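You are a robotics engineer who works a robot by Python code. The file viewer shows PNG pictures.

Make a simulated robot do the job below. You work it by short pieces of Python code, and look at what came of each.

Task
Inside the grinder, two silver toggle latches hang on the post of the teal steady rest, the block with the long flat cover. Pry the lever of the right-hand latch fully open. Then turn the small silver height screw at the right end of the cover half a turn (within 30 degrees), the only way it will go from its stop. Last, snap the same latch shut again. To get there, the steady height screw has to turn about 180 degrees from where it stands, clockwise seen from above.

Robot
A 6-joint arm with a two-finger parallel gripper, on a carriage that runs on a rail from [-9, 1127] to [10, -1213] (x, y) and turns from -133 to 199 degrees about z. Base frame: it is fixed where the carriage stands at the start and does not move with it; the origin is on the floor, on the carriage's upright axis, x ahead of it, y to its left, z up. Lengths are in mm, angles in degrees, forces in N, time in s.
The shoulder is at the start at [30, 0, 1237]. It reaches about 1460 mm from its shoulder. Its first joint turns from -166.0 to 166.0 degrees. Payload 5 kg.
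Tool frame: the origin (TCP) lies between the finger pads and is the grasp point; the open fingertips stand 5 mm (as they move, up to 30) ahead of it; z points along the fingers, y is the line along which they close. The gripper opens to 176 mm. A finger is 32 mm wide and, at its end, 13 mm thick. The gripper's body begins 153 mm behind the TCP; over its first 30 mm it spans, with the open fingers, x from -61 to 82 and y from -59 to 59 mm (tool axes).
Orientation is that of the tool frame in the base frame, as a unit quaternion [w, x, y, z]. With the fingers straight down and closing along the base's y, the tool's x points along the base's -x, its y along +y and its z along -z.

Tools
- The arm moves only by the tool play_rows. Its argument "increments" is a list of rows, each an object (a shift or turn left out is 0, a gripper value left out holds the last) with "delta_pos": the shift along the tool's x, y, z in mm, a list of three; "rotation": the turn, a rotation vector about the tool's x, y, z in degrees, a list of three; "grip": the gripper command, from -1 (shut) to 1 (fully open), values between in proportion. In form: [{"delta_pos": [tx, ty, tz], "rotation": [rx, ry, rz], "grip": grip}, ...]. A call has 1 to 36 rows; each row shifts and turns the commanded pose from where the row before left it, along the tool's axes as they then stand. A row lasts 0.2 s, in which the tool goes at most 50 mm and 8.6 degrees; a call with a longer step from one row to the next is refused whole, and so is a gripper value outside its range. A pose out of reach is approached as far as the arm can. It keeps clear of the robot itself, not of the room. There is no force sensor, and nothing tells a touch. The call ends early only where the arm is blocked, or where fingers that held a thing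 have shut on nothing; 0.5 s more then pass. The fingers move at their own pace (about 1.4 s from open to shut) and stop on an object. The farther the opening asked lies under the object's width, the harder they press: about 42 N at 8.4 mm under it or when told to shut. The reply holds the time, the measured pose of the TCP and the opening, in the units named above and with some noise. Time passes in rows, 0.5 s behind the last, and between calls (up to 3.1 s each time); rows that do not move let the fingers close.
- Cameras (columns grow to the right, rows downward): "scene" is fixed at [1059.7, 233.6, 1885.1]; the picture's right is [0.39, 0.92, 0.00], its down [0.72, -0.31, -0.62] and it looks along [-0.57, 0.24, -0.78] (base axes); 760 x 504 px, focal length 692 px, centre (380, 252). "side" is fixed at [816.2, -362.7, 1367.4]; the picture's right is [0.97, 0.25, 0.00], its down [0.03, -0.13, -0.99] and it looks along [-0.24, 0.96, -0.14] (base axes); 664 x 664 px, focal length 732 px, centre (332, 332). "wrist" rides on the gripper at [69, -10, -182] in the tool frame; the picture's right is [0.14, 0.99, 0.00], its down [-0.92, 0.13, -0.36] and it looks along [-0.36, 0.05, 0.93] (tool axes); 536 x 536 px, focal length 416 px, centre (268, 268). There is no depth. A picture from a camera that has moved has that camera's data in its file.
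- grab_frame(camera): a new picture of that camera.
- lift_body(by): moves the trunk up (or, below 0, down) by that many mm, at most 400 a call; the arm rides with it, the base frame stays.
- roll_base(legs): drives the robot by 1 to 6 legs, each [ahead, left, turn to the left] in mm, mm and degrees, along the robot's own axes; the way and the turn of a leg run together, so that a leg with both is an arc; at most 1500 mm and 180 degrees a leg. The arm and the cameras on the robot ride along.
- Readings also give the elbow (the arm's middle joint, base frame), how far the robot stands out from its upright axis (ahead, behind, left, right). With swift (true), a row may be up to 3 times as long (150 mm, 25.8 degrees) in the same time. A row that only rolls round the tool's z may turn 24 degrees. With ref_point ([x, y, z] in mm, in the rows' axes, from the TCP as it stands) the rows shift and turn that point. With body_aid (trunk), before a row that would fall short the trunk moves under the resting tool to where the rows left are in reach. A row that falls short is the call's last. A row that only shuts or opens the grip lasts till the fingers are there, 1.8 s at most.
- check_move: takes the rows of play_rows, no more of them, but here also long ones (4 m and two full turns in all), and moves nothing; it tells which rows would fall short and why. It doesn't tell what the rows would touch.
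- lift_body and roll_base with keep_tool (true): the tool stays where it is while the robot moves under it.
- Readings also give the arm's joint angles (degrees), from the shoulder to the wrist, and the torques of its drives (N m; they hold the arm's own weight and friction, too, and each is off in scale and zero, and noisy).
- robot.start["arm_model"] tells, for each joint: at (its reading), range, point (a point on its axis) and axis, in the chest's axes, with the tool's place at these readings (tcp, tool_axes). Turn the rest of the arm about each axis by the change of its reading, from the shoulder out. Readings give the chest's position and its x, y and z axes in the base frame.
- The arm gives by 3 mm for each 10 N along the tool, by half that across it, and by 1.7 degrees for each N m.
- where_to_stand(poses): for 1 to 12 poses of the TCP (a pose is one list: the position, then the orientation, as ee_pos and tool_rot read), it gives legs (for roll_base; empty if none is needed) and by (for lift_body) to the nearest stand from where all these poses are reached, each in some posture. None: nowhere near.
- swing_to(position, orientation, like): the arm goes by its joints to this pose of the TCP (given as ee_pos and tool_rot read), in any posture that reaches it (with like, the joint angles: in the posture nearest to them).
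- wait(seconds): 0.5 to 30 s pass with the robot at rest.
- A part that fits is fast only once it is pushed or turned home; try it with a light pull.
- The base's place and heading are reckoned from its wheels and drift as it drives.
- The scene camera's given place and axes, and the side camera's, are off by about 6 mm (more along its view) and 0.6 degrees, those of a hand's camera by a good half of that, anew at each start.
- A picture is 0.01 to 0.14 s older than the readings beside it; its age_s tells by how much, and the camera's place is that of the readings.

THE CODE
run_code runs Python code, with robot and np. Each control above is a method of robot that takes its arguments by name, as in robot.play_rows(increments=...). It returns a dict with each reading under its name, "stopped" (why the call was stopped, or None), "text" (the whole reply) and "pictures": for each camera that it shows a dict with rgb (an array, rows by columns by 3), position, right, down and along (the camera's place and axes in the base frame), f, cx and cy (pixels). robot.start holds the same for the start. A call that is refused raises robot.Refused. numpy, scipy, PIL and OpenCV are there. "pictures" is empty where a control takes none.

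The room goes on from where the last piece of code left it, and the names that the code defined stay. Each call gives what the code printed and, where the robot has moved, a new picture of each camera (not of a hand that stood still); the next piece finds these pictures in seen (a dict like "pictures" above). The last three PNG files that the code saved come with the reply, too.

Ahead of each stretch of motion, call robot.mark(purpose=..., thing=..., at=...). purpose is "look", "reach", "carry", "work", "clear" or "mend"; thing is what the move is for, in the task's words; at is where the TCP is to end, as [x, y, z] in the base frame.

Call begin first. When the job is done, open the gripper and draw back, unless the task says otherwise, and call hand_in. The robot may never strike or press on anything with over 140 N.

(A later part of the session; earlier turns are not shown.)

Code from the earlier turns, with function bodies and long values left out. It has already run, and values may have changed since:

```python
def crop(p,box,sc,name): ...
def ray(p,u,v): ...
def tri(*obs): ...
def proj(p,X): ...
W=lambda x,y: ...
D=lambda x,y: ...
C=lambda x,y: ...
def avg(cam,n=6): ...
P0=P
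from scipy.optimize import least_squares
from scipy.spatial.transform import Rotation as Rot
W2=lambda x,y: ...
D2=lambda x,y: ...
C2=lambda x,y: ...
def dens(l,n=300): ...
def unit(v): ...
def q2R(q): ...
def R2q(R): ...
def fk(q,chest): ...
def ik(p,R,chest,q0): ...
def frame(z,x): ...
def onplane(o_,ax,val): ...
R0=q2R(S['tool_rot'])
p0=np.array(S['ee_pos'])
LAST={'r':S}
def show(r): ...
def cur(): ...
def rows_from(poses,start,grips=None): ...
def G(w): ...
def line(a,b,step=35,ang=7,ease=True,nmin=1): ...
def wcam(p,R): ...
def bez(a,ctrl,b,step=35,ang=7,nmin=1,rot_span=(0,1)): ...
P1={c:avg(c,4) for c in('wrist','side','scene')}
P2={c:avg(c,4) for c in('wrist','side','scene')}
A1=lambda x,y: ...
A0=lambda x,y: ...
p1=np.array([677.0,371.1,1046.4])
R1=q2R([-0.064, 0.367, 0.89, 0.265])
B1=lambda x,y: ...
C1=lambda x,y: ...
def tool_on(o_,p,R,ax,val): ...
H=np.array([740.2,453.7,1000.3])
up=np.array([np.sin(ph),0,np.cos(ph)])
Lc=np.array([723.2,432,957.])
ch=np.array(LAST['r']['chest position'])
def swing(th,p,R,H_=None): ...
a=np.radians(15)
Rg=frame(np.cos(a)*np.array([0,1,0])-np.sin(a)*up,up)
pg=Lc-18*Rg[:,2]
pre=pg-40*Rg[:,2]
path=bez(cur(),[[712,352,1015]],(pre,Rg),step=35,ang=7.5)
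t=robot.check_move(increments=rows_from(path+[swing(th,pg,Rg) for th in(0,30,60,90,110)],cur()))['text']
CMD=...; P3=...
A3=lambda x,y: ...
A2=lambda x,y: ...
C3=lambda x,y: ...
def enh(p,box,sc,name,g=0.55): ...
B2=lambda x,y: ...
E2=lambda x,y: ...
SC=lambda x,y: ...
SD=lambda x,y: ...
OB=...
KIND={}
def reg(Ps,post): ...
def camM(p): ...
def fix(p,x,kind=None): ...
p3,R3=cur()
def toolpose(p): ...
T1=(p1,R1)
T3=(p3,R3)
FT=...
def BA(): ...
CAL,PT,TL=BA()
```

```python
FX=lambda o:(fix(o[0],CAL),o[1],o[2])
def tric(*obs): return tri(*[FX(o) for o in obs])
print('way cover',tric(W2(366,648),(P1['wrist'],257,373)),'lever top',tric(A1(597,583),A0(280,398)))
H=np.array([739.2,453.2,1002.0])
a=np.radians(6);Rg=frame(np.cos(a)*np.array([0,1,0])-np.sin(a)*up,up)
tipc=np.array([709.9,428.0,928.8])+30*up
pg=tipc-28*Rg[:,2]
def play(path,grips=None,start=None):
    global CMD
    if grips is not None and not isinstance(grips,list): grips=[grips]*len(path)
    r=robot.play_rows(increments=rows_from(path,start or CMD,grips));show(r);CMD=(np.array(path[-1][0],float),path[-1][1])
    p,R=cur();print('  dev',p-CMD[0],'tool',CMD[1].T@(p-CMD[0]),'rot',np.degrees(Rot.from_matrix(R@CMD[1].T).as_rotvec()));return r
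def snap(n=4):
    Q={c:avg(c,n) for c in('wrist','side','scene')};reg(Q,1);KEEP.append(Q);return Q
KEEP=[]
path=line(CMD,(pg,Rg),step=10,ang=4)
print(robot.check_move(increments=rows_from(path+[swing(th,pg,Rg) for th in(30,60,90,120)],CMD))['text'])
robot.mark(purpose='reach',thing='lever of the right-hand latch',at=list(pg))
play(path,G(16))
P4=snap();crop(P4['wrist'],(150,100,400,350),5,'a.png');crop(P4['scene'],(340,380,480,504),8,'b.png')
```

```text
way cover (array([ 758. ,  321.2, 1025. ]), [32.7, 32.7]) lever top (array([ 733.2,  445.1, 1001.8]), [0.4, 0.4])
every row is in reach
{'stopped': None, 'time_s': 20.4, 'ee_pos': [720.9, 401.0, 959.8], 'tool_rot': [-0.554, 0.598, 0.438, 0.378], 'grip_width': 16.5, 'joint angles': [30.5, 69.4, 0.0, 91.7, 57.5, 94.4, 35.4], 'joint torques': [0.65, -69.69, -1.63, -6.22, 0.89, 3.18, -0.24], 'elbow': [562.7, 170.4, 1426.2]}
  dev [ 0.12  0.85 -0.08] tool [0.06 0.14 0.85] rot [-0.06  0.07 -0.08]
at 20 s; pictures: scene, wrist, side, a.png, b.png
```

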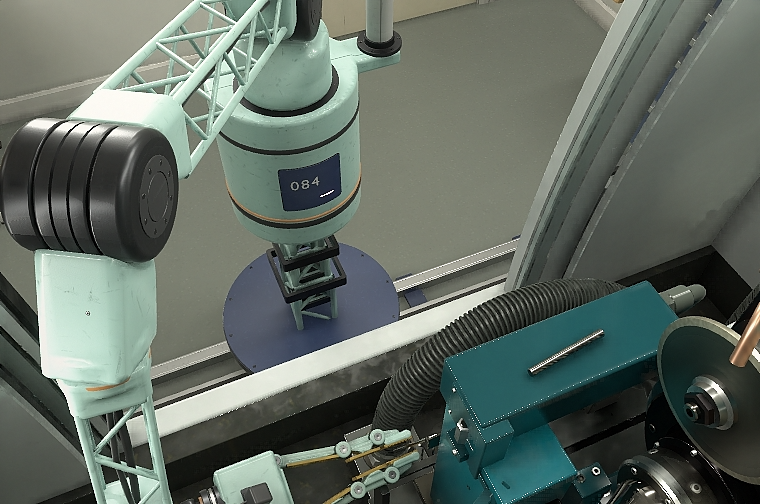

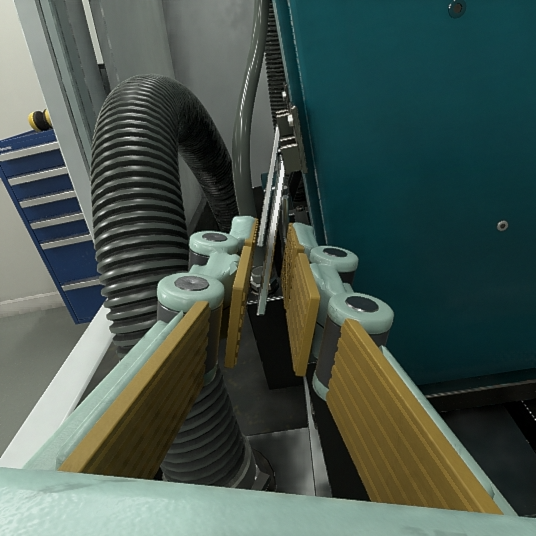

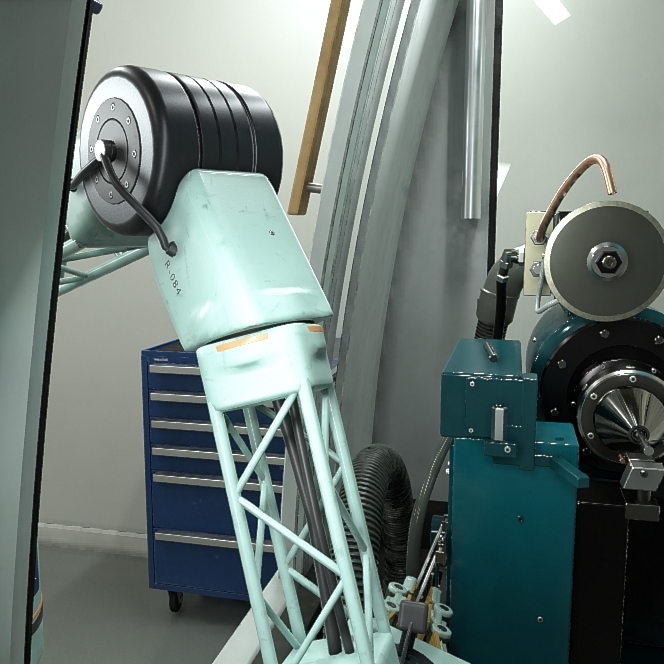

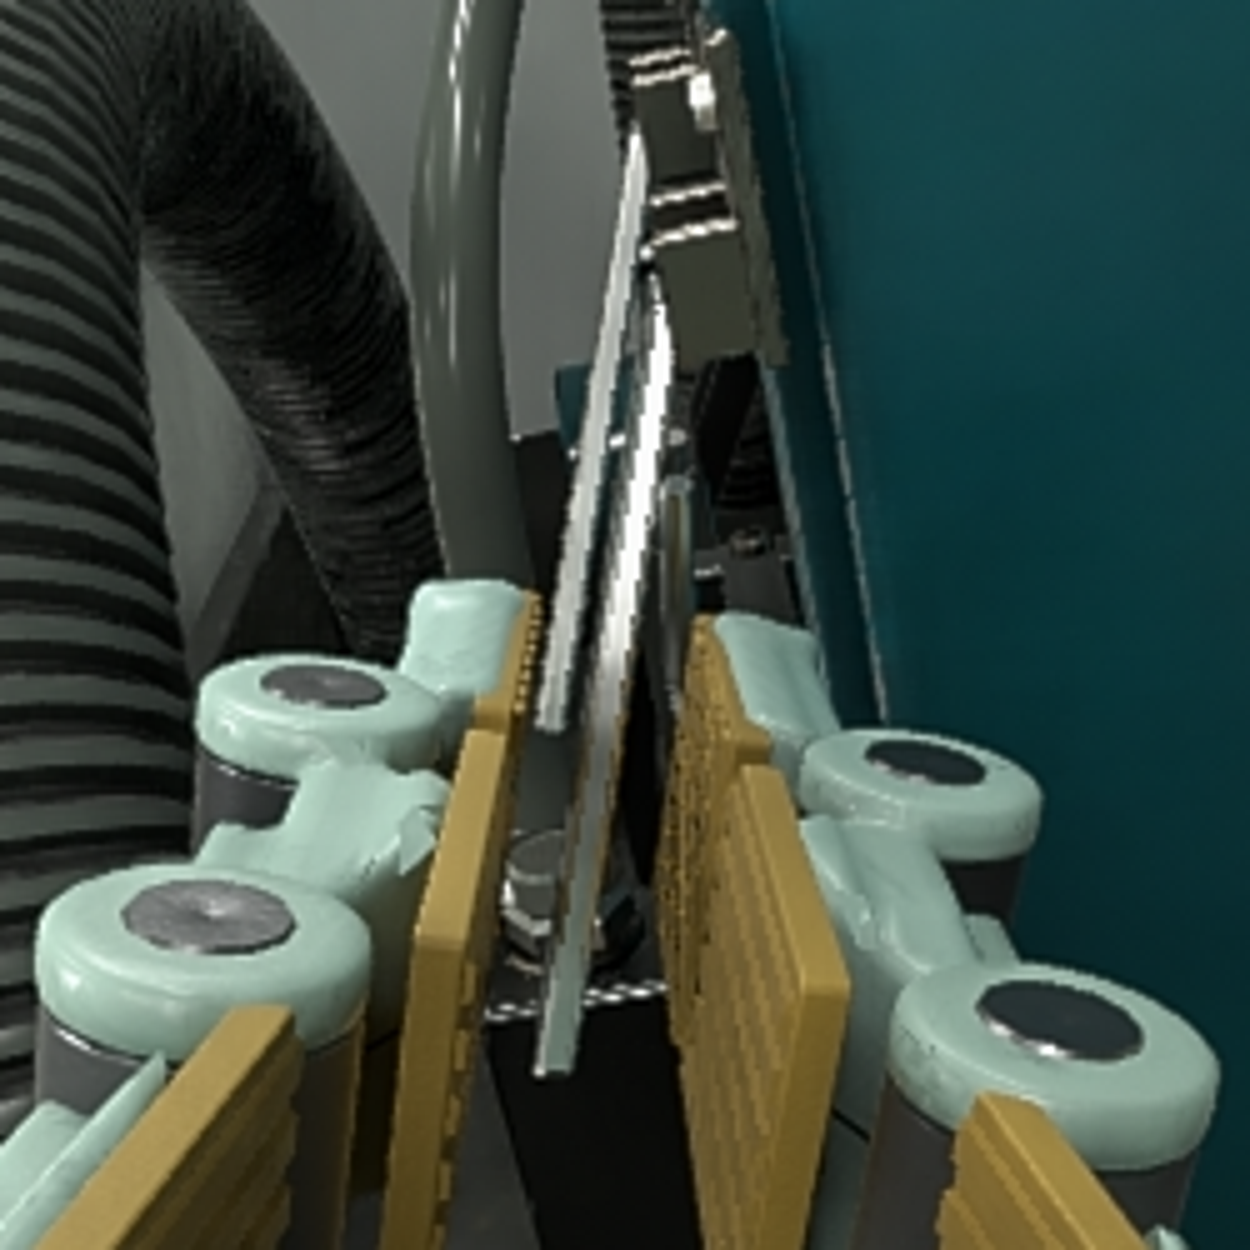

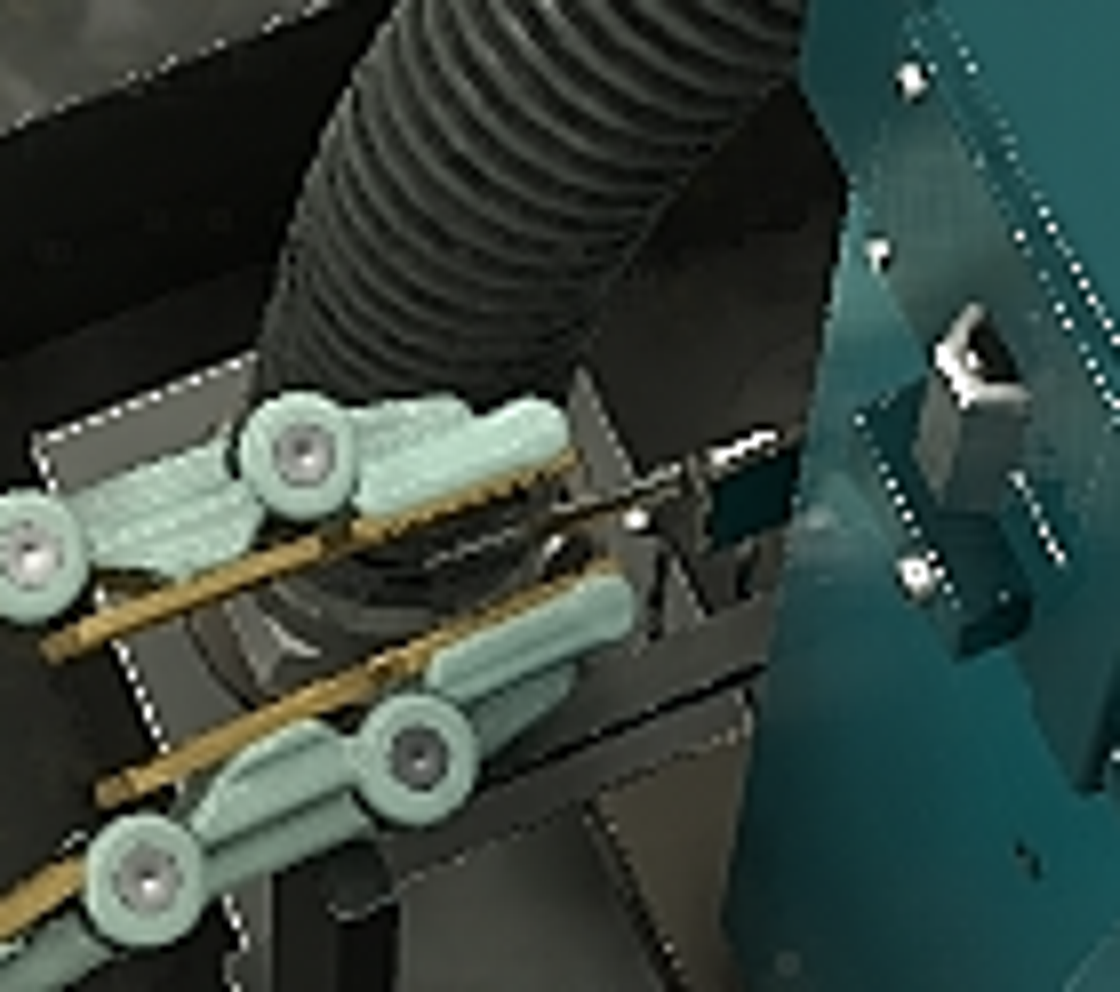

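```python
robot.mark(purpose='work',thing='lever of the right-hand latch',at=list(swing(70,pg,Rg)[0]))
play([CMD],-1)
TH=0
def arc(to,step=3.5):
    global TH
    n=max(1,int(np.ceil(abs(to-TH)/step)));path=[swing(t,pg,Rg) for t in np.linspace(TH,to,n+1)[1:]];TH=to
    print('theta',to);return play(path)
arc(10)
P5=snap(2);crop(P5['wrist'],(150,100,400,350),5,'a.png');crop(P5['side'],(340,480,500,664),6,'b.png')
```

```text
{'stopped': None, 'time_s': 21.1, 'ee_pos': [720.8, 401.1, 959.7], 'tool_rot': [-0.558, 0.603, 0.432, 0.372], 'grip_width': 4.2, 'joint angles': [30.5, 69.4, 0.0, 91.8, 57.5, 94.4, 36.5], 'joint torques': [1.83, -68.96, -1.53, -7.79, 1.22, 3.23, -1.0], 'elbow': [562.7, 170.4, 1426.2]}
  dev [ 0.02  0.95 -0.18] tool [-0.06  0.07  0.96] rot [-0.15  1.28 -0.19]
theta 10
{'stopped': None, 'time_s': 22.2, 'ee_pos': [716.5, 400.9, 963.7], 'tool_rot': [-0.587, 0.629, 0.391, 0.327], 'grip_width': 4.0, 'joint angles': [30.6, 69.2, 0.0, 91.9, 56.7, 94.9, 44.8], 'joint torques': [2.63, -68.49, -1.94, -5.31, -0.83, 4.18, -0.52], 'elbow': [565.3, 170.8, 1423.0]}
  dev [ 2.75  0.75 -0.01] tool [1.41 2.41 0.6 ] rot [-0.32 -0.44 -0.16]
at 22 s; pictures: scene, wrist, side, a.png, b.png
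```

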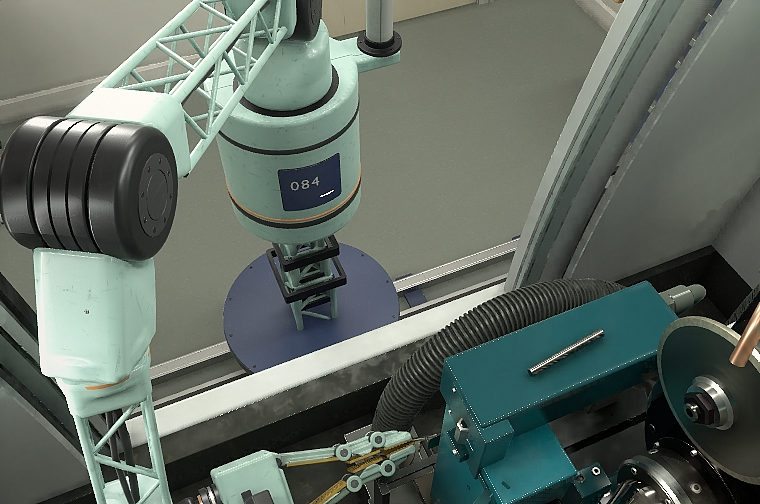

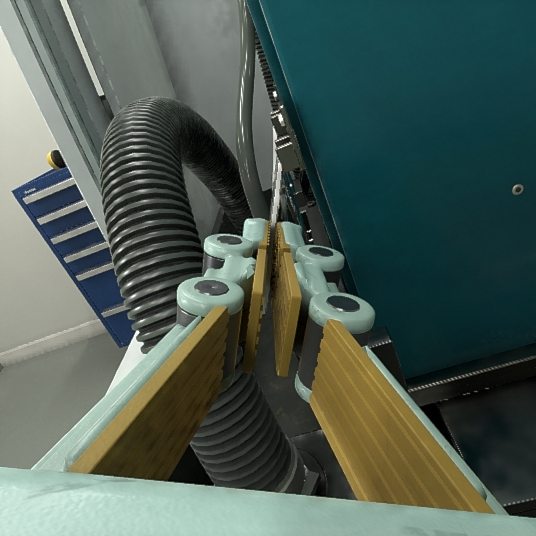

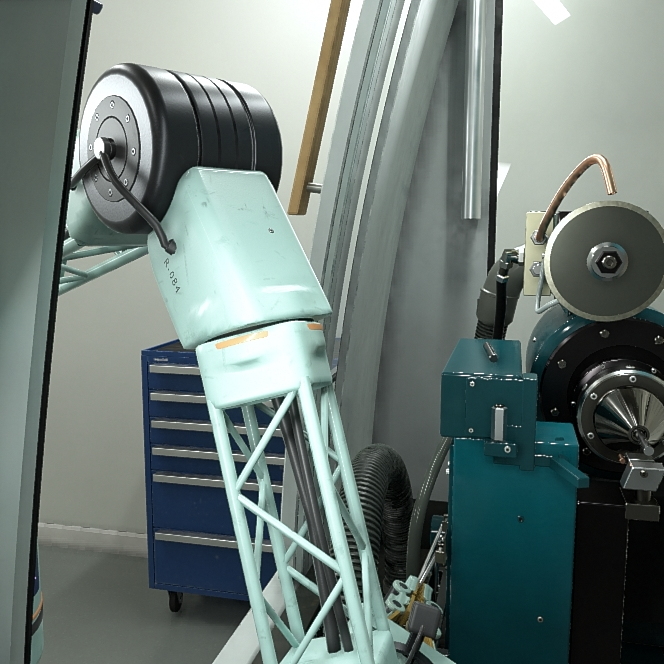

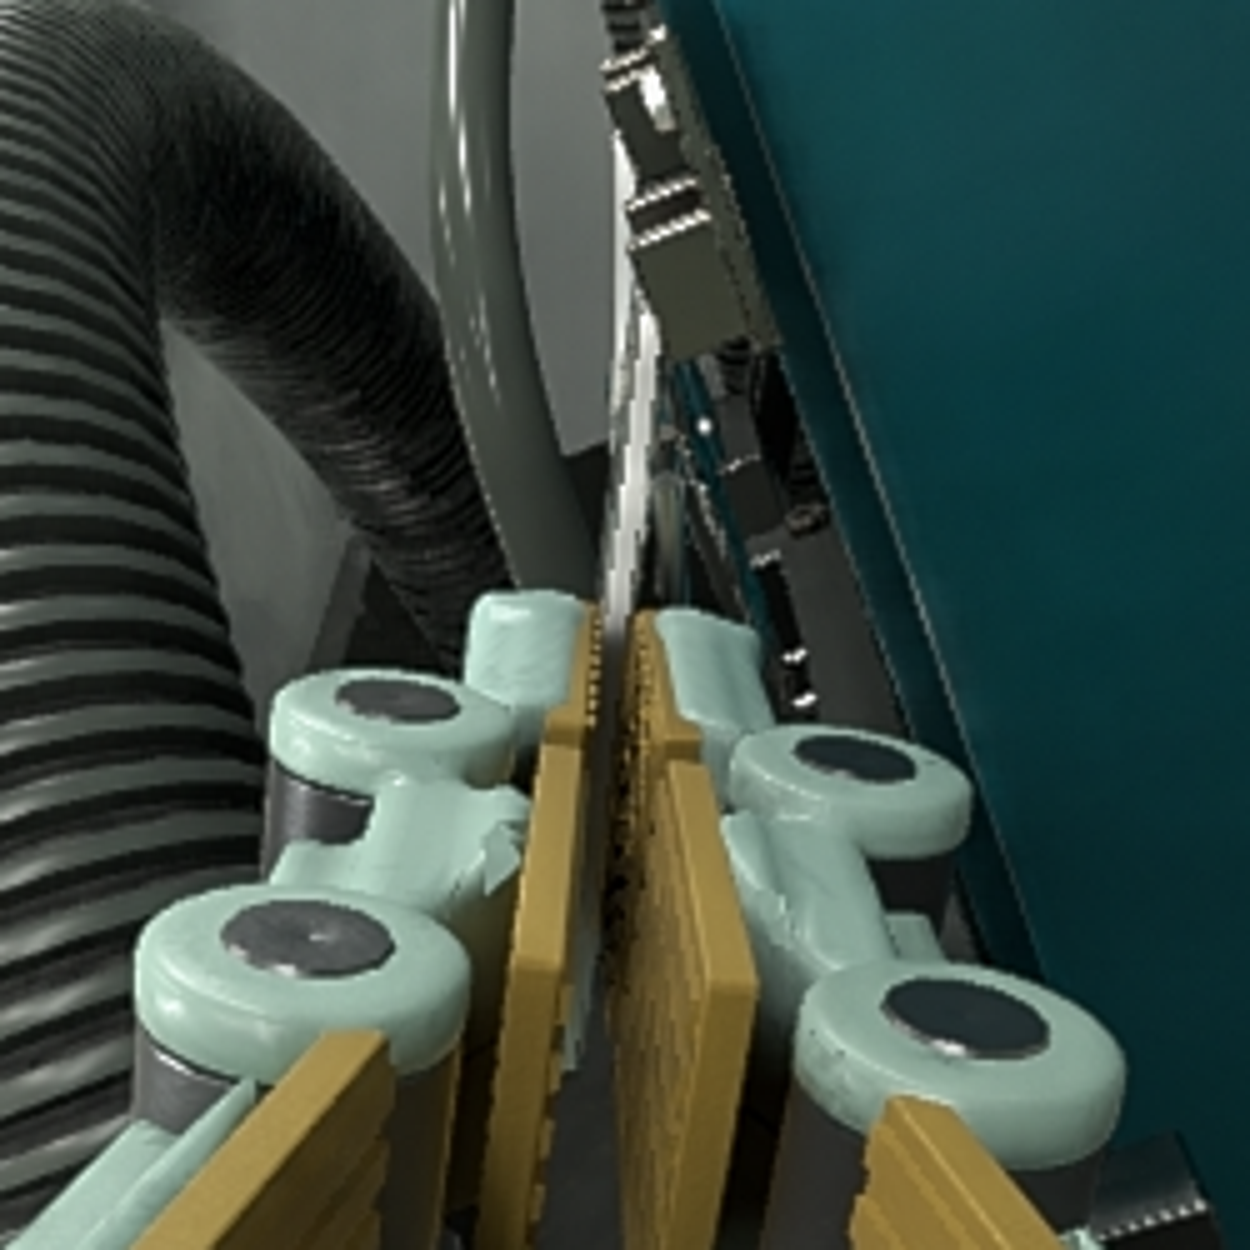

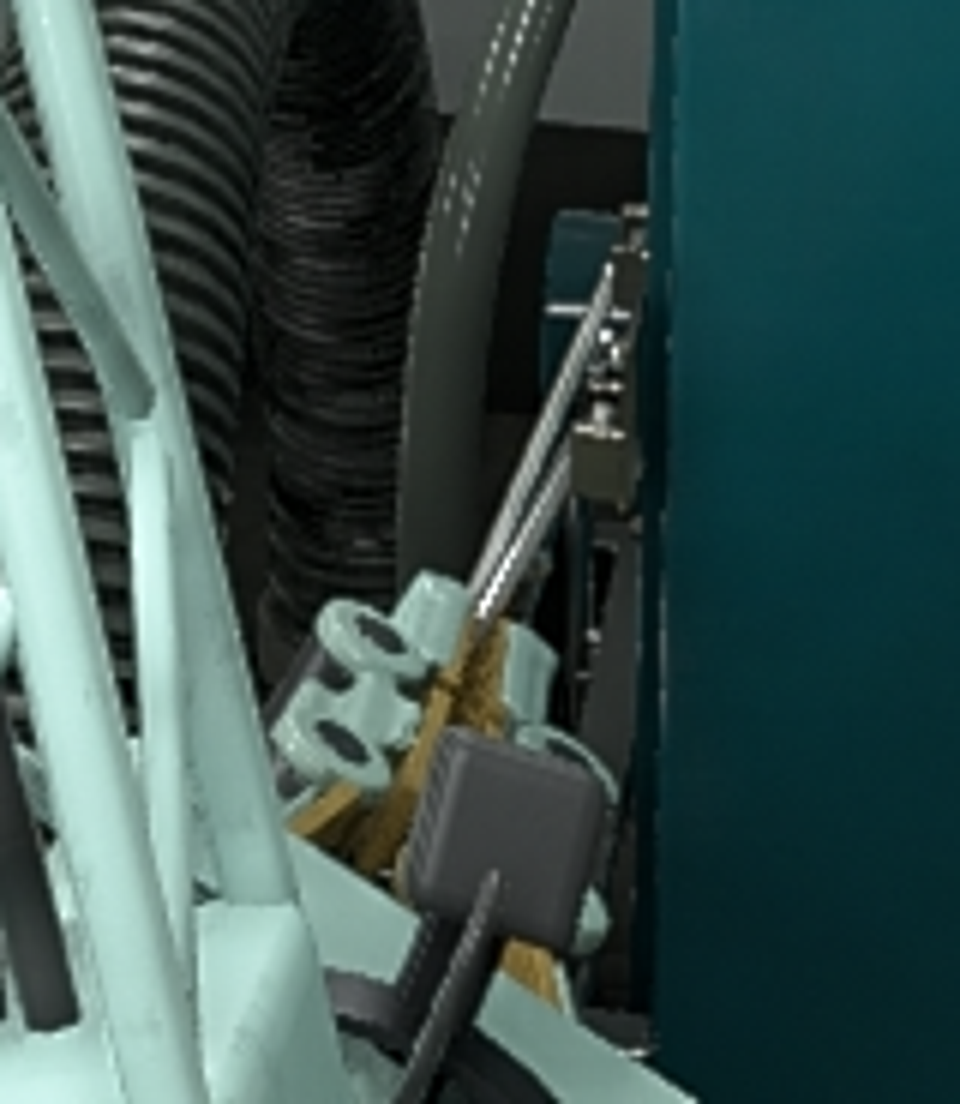

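```python
def dev():
    p,R=cur();return CMD[1].T@(p-CMD[0]),np.degrees(Rot.from_matrix(R@CMD[1].T).as_rotvec())
for t in(24,38,50,60,70):
    r=arc(t,4);d,ro=dev()
    if r['stopped'] or abs(d[1])>4 or abs(ro[1])>2.5: break
P5=snap(2);crop(P5['wrist'],(150,100,400,350),5,'a.png');crop(P5['side'],(340,480,500,664),6,'b.png')
```

```text
theta 24
{'stopped': None, 'time_s': 23.4, 'ee_pos': [707.6, 401.0, 970.6], 'tool_rot': [-0.632, 0.664, 0.315, 0.246], 'grip_width': 4.0, 'joint angles': [30.6, 69.1, 0.0, 92.0, 55.7, 96.2, 59.0], 'joint torques': [1.94, -69.38, -1.54, -4.92, -0.83, 4.37, -0.52], 'elbow': [561.6, 170.4, 1424.0]}
  dev [ 2.36  0.85 -0.41] tool [1.4 2.  0.7] rot [-0.23 -0.12 -0.  ]
theta 38
{'stopped': None, 'time_s': 24.4, 'ee_pos': [702.4, 401.4, 979.4], 'tool_rot': [-0.665, 0.69, 0.235, 0.164], 'grip_width': 4.0, 'joint angles': [30.6, 68.8, 0.0, 92.3, 55.1, 97.4, 72.7], 'joint torques': [2.14, -68.65, -1.0, -3.93, -1.63, 4.0, -0.48], 'elbow': [562.2, 169.2, 1428.9]}
  dev [ 3.65  1.25 -0.74] tool [2.78 2.6  0.96] rot [-0.32 -0.13 -0.09]
theta 50
{'stopped': None, 'time_s': 25.7, 'ee_pos': [697.3, 402.1, 987.6], 'tool_rot': [-0.687, 0.703, 0.161, 0.091], 'grip_width': 4.0, 'joint angles': [30.6, 68.6, 0.0, 92.4, 54.8, 98.7, 84.9], 'joint torques': [2.35, -69.2, -1.31, -4.11, -1.15, 4.36, -0.43], 'elbow': [560.1, 166.8, 1432.7]}
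  dev [ 2.21  1.95 -1.43] tool [1.75 2.12 1.77] rot [-0.18  0.13 -0.27]
theta 60
{'stopped': None, 'time_s': 26.6, 'ee_pos': [696.8, 402.0, 995.2], 'tool_rot': [-0.698, 0.708, 0.101, 0.028], 'grip_width': 4.0, 'joint angles': [30.6, 68.5, 0.0, 92.5, 54.8, 99.8, 94.9], 'joint torques': [2.26, -68.57, -1.38, -2.94, -1.9, 5.45, -0.48], 'elbow': [560.9, 171.5, 1433.8]}
  dev [ 3.29  1.85 -1.69] tool [3.1  2.27 1.53] rot [-0.26  0.2  -0.08]
theta 70
{'stopped': None, 'time_s': 27.4, 'ee_pos': [696.9, 400.1, 996.7], 'tool_rot': [-0.698, 0.714, 0.055, -0.016], 'grip_width': 6.3, 'joint angles': [30.7, 68.3, 0.0, 92.7, 54.8, 99.8, 102.3], 'joint torques': [0.21, -82.4, -1.18, -1.64, 1.18, 14.22, 0.73], 'elbow': [560.9, 170.1, 1437.0]}
  dev [ 3.58 -0.05 -8.2 ] tool [ 3.46  8.24 -0.42] rot [-1.13 -2.52 -0.25]
at 27 s; pictures: scene, wrist, side, a.png, b.png
```

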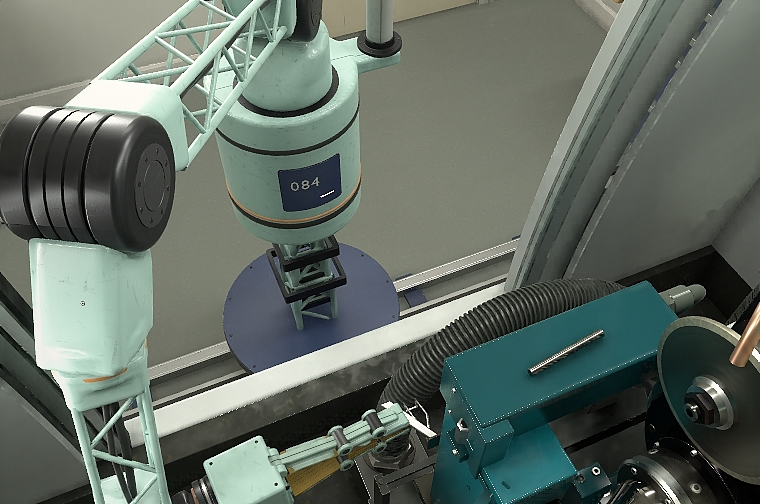

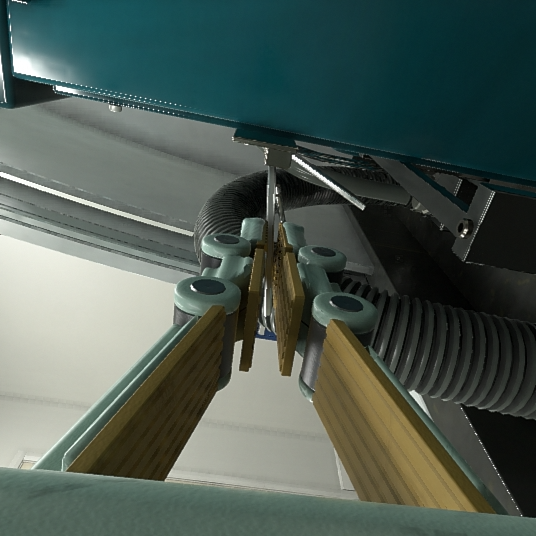

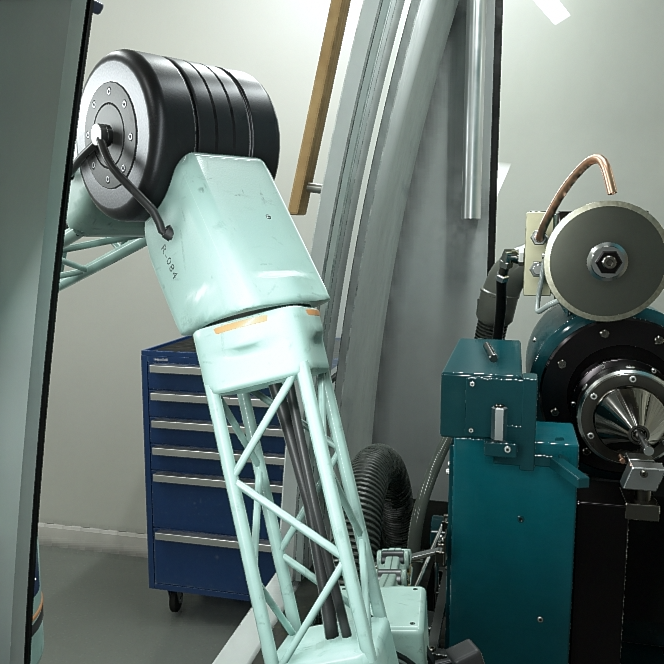

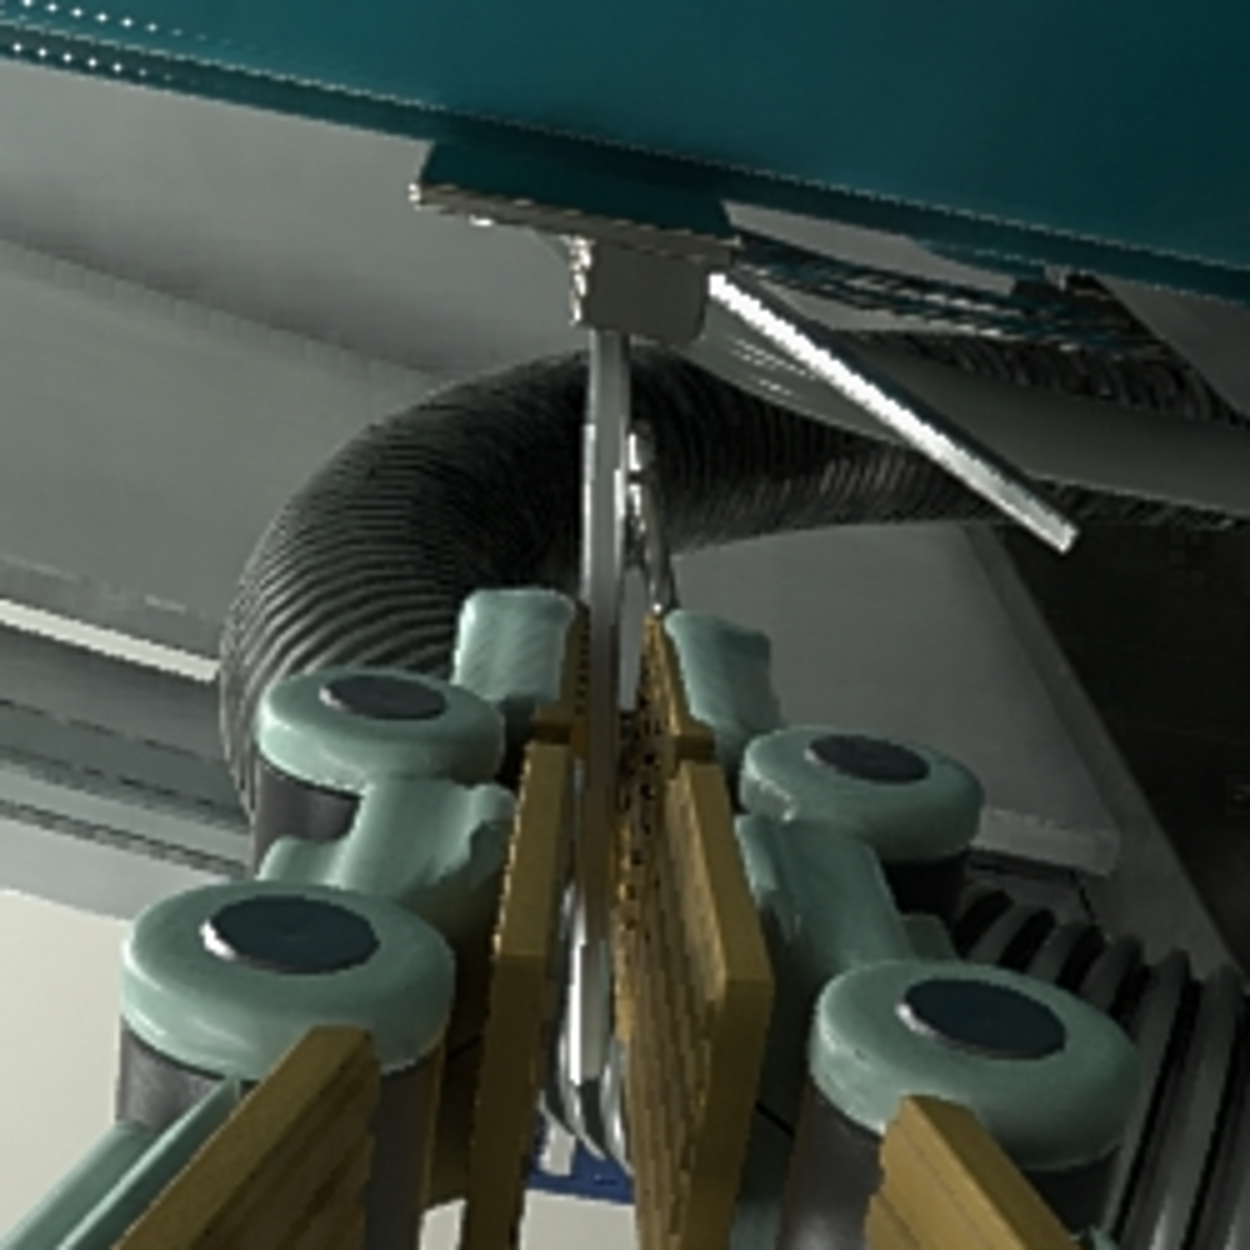

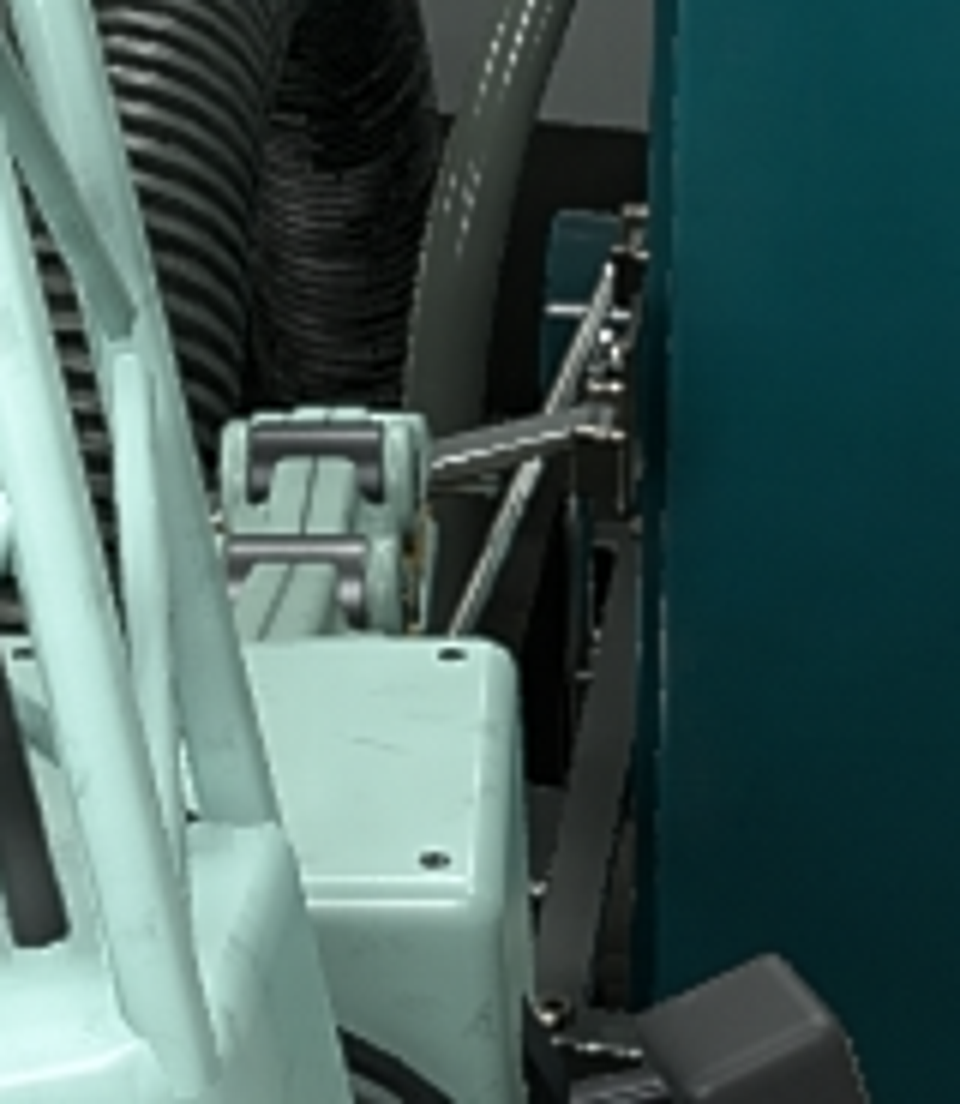

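```python
robot.mark(purpose='clear',thing='lever of the right-hand latch',at=list(swing(61,pg,Rg)[0]))
po,Ro=swing(61,pg,Rg);po=po+Ro@np.array([2.5,0.5,0])
play(line(CMD,(po,Ro),ang=5,ease=False))
print(cur()[0]);OPEN_GRIP=cur()
play([CMD],G(20))
P6=snap(3);crop(P6['wrist'],(150,100,400,350),5,'a.png');enh(P6['scene'],(340,380,480,504),8,'b.png',.7);enh(P5['scene'],(340,380,480,504),8,'c.png',.7)
```

```text
{'stopped': None, 'time_s': 28.1, 'ee_pos': [696.2, 401.7, 996.0], 'tool_rot': [-0.7, 0.708, 0.096, 0.023], 'grip_width': 4.1, 'joint angles': [30.6, 68.6, 0.0, 92.3, 54.8, 100.1, 95.9], 'joint torques': [-0.58, -70.82, -1.4, -7.3, 2.4, 3.81, -0.28], 'elbow': [564.7, 169.3, 1431.8]}
  dev [ 0.24  1.29 -1.61] tool [0.1  1.63 1.28] rot [-0.14  0.03 -0.08]
[696.2 401.7 996. ]
{'stopped': None, 'time_s': 28.6, 'ee_pos': [696.7, 402.5, 996.2], 'tool_rot': [-0.699, 0.708, 0.096, 0.023], 'grip_width': 20.1, 'joint angles': [30.5, 68.5, 0.0, 92.3, 54.9, 100.1, 96.0], 'joint torques': [1.92, -70.34, -2.11, -6.76, 0.73, 3.43, -0.3], 'elbow': [561.8, 172.0, 1432.2]}
  dev [ 0.74  2.09 -1.41] tool [0.7  1.52 2.02] rot [-0.22  0.02 -0.08]
at 29 s; pictures: scene, wrist, side, a.png, b.png, c.png
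```

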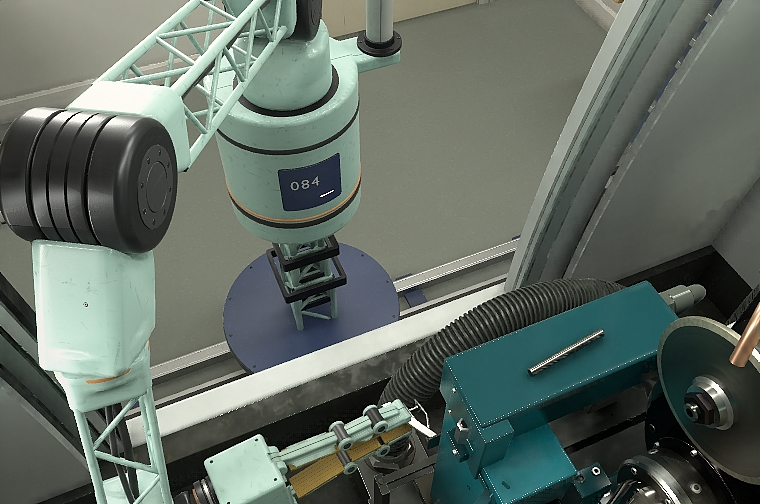

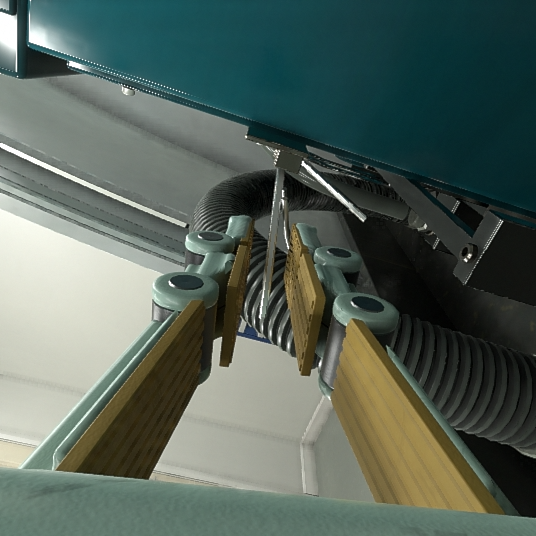

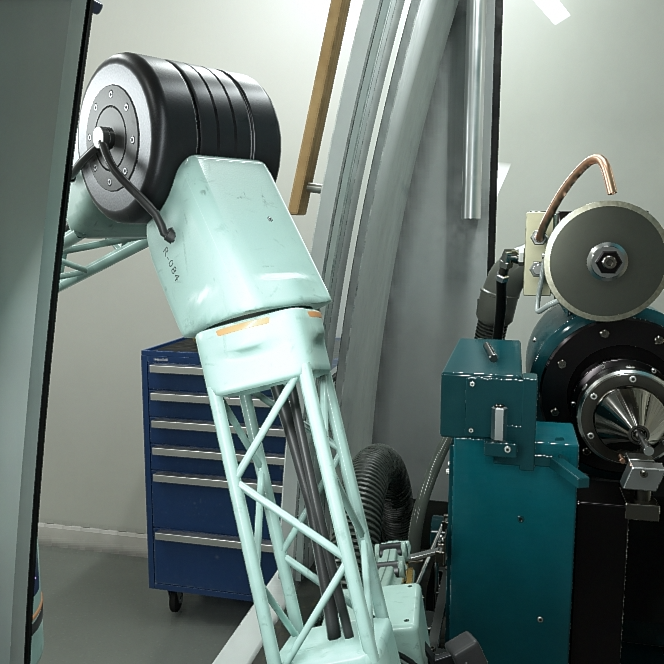

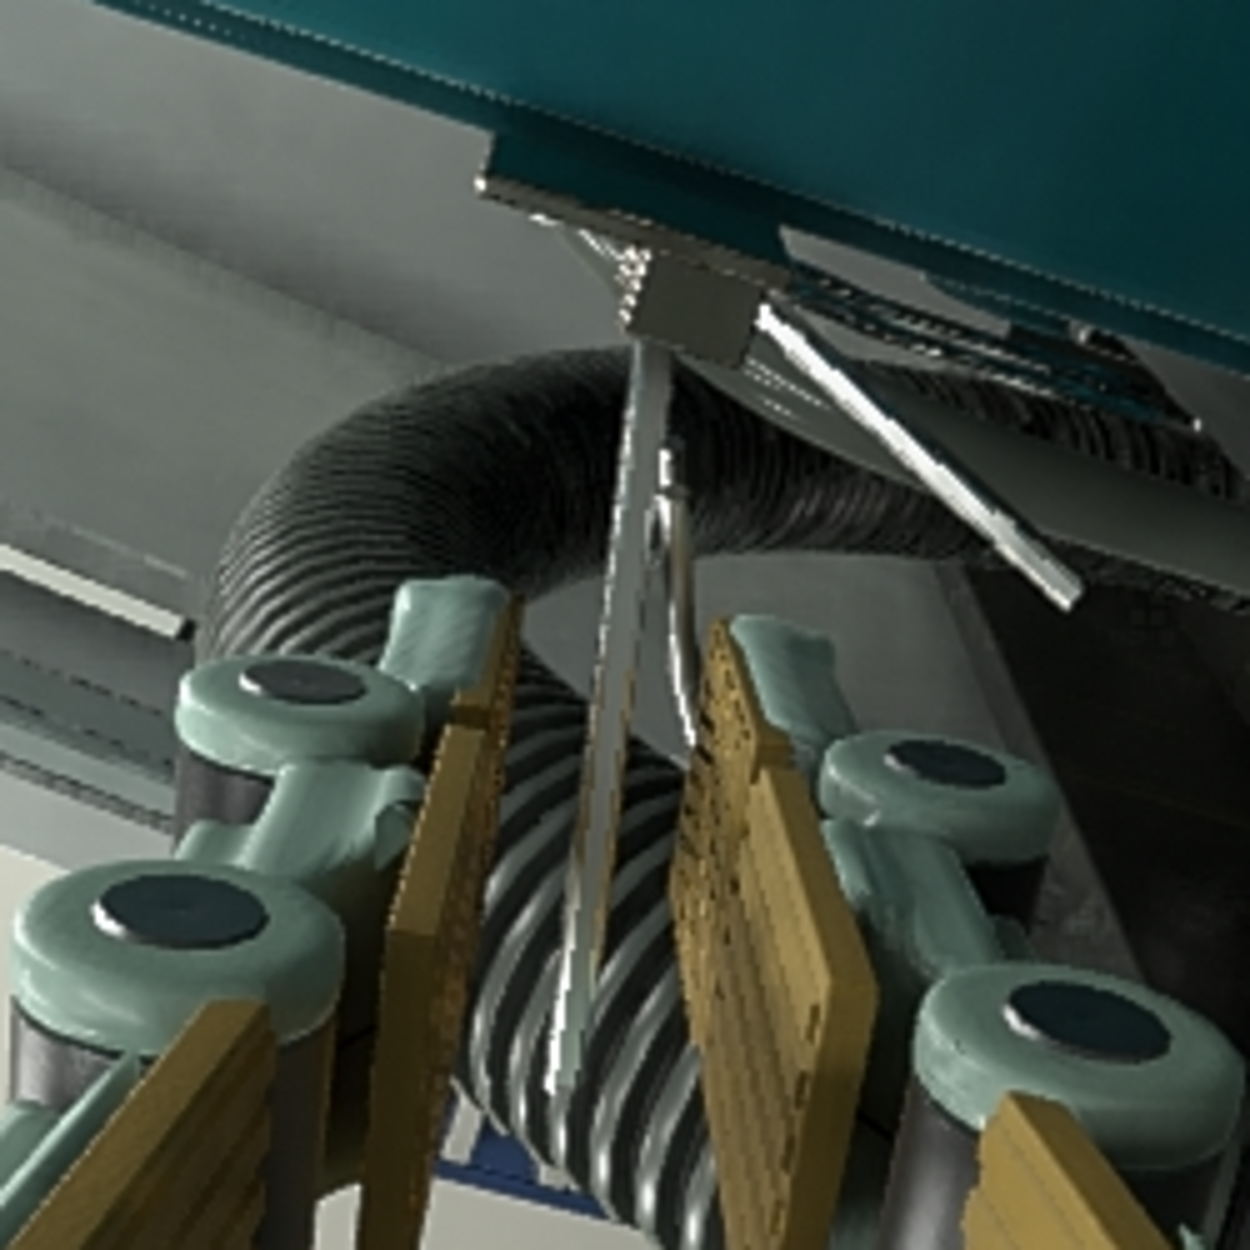

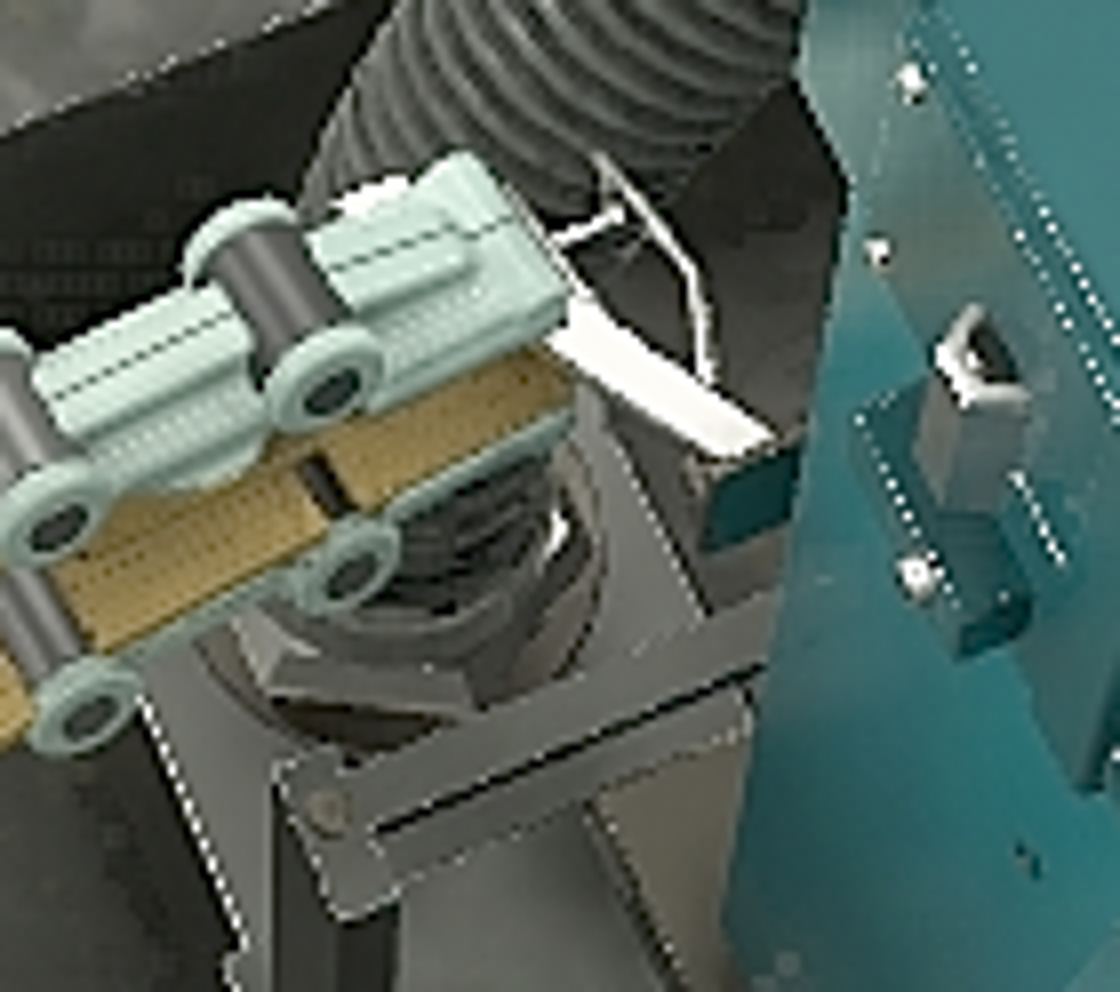

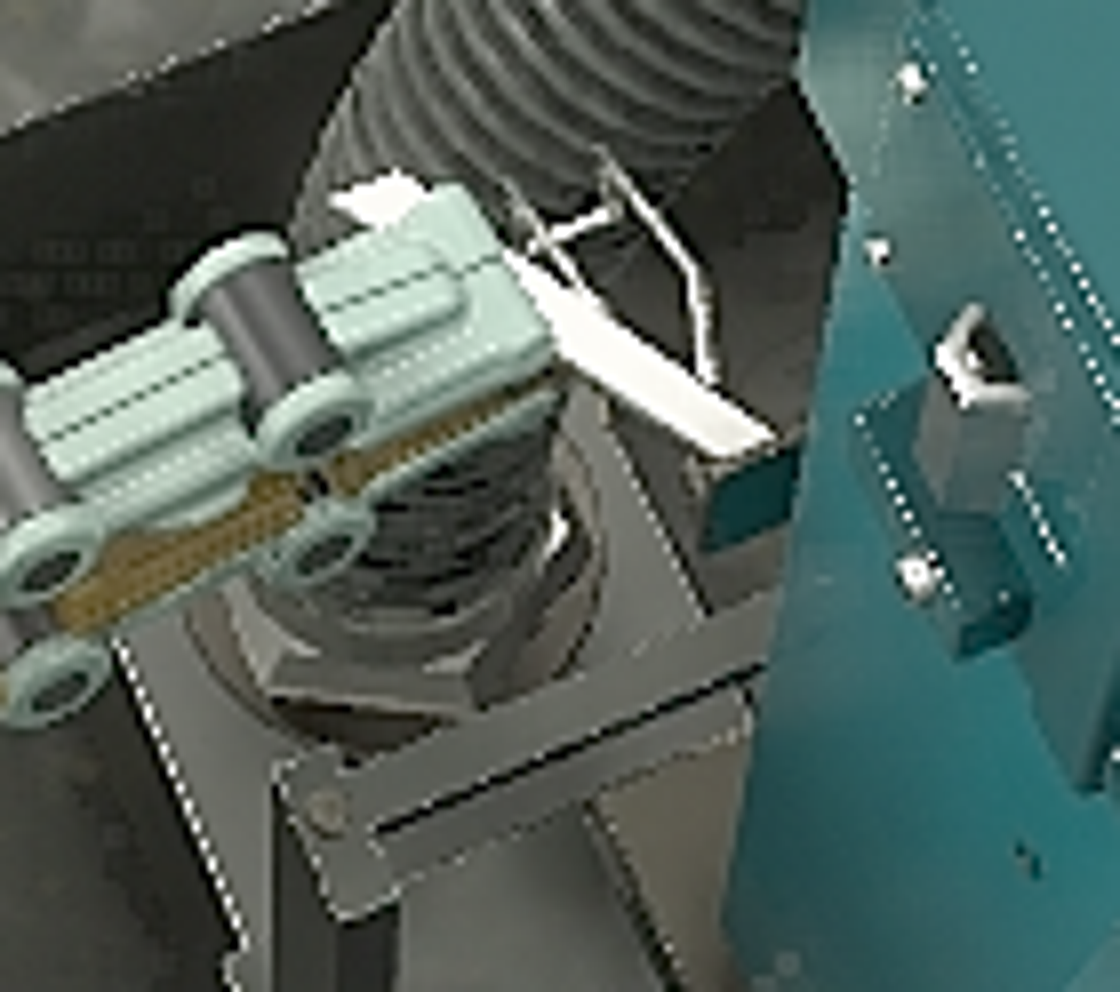

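```python
def Wp(Q,x,y,box=(150,100),sc=5,c='wrist'): return (Q[c],box[0]+x/sc,box[1]+y/sc)
for nm,Q,tip,cheek,plate in[('closed',P4,(553,1074),(652,250),(716,35)),('stop',P5,(590,1078),(578,322),(416,200)),('free',P6,(563,1090),(626,328),(481,188))]:
    t_=onplane(FX(Wp(Q,*tip)),1,409);c_=onplane(FX(Wp(Q,*cheek)),1,443);pl=onplane(FX(Wp(Q,*plate)),1,440)
    print(nm,t_,c_,pl,np.degrees(np.arctan2(H[0]-t_[0],H[2]-t_[2])),np.hypot(H[0]-t_[0],H[2]-t_[2]))
print('bail end',onplane(FX(Wp(P5,598,150,(340,380),8,'scene')),2,975))
```

```text
closed [709.3 409.  930.1] [ 735.4  443.  1006.2] [ 745.6  440.  1025.9] 22.580245231289958 77.8692493863913
stop [664.5 409.  990.9] [ 736.   443.  1005.7] [ 745.7  440.  1024.4] 81.5480146304453 75.52019597432205
free [665.2 409.  989.3] [ 737.1  443.  1005.1] [ 746.8  440.  1023.6] 80.2616766097188 75.08188862835031
bail end [667.  458.3 975. ]
at 29 s; pictures: none, as the robot has not moved
```

```python
H=np.array([740.0,453.2,1000.0])
S5=lambda x,y:(P0['side'],470+x/12,390+y/12)
C5=lambda x,y:(P0['scene'],435+x/12,395+y/12)
print('corner -x',tric(S5(256,212),C5(322,280)));print('corner fl',tric(S5(303,232),C5(265,350)));print('corner fr',tric(S5(408,236),C5(305,425)));print('corner +x',tric(S5(452,222),C5(402,412)))
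print('block corner',tric(S5(185,630),C5(145,447)),tric(S5(555,655),C5(305,745)))
print('plate top corner',tric(D(583,207),C5(615,580)))
def Rscrew(pitch=32): 
    a=np.radians(pitch);return frame([0,np.cos(a),-np.sin(a)],[1,0,0])
Rs=Rscrew();WS=85;EDGE=np.array([0,WS/2,28.5])
pre=np.array([815,415,1163.])-Rs@EDGE
path=bez(CMD,[[700,325,990],[810,310,1230]],(pre,Rs),step=30)
grips=[G(20) if i<3 else G(WS) for i in range(len(path))]
q=LAST['r']['joint angles']
for i,(p_,R_) in enumerate(path):
    w=20 if i<3 else WS;q,_=ik(p_,R_,ch,q);pts=fk(q,ch)[2]
    print(i,'lower',p_+R_@[0,w/2,29],'upper',p_+R_@[0,-w/2,29],p_+R_@[0,-w/2-13,29],'elbow',pts[3][0],'wrist',pts[5][0])
print(robot.check_move(increments=rows_from(path,CMD,grips))['text'])
```

```text
corner -x (array([ 793.4,  445.5, 1176.7]), [0.7, 0.7])
corner fl (array([ 797.8,  437.6, 1177. ]), [0.6, 0.6])
corner fr (array([ 806.4,  437.4, 1177.6]), [0.1, 0.1])
corner +x (array([ 809.4,  445.9, 1177.4]), [0.9, 0.9])
block corner (array([ 788.7,  433.6, 1140.3]), [0.6, 0.6]) (array([ 820.8,  434.2, 1140.6]), [0.0, 0.0])
plate top corner (array([ 839.8,  445.4, 1211.2]), [0.6, 0.6])
0 lower [697.25 413.62 988.48] upper [ 694.02  414.19 1008.21] [ 691.92  414.57 1021.03] elbow [ 553.93  161.36 1439.46] wrist [ 730.26   53.93 1014.46]
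1 lower [702.78 399.75 996.44] upper [ 699.7   400.94 1016.16] [ 697.7   401.72 1028.98] elbow [ 546.74  157.3  1451.24] wrist [ 733.09   40.74 1032.97]
2 lower [ 710.51  388.28 1009.48] upper [ 707.61  390.17 1029.18] [ 705.73  391.4  1041.99] elbow [ 539.28  156.71 1467.72] wrist [ 737.86   30.45 1057.99]
3 lower [724.44 374.58 994.69] upper [ 713.03  386.01 1078.14] [ 711.29  387.76 1090.9 ] elbow [ 531.35  159.34 1488.04] wrist [ 744.17   23.02 1088.82]
4 lower [ 735.16  365.94 1015.37] upper [ 724.83  381.18 1098.35] [ 723.25  383.51 1111.05] elbow [ 522.88  165.13 1511.26] wrist [ 751.81   18.65 1124.75]
5 lower [ 747.03  359.57 1038.69] upper [ 737.91  378.92 1120.95] [ 736.52  381.88 1133.54] elbow [ 514.03  173.93 1536.1 ] wrist [ 760.56   17.75 1164.51]
6 lower [ 759.54  355.86 1063.48] upper [ 751.73  379.45 1144.77] [ 750.54  383.06 1157.2 ] elbow [ 505.11  185.34 1561.08] wrist [ 770.1    20.66 1206.24]
7 lower [ 772.06  355.2  1088.33] upper [ 765.62  382.97 1168.41] [ 764.63  387.22 1180.65] elbow [ 496.57  198.75 1584.77] wrist [ 779.96   27.5  1247.71]
8 lower [ 783.96  357.91 1111.72] upper [ 778.86  389.59 1190.43] [ 778.07  394.43 1202.47] elbow [ 488.87  213.43 1606.15] wrist [ 789.61   38.19 1286.63]
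9 lower [ 794.63  364.17 1132.17] upper [ 790.78  399.35 1209.45] [ 790.19  404.73 1221.27] elbow [ 482.34  228.7  1624.68] wrist [ 798.48   52.43 1320.98]
10 lower [ 803.48  373.98 1148.28] upper [ 800.76  412.19 1224.16] [ 800.34  418.03 1235.76] elbow [ 477.13  244.09 1640.26] wrist [ 805.94   69.83 1349.11]
11 lower [ 809.92  386.82 1158.78] upper [ 808.2   427.61 1233.33] [ 807.94  433.85 1244.73] elbow [ 473.2   259.1  1653.06] wrist [ 811.33   89.66 1369.84]
12 lower [ 813.64  401.16 1163.23] upper [ 812.81  444.18 1236.53] [ 812.68  450.76 1247.74] elbow [ 470.33  273.1  1663.33] wrist [ 814.25  110.47 1383.11]
13 lower [ 815.    415.42 1162.74] upper [ 815.    460.47 1234.82] [ 815.    467.36 1245.84] elbow [ 468.13  285.81 1671.62] wrist [ 814.97  130.95 1390.6 ]
every row is in reach
at 29 s; pictures: scene, wrist, side
```

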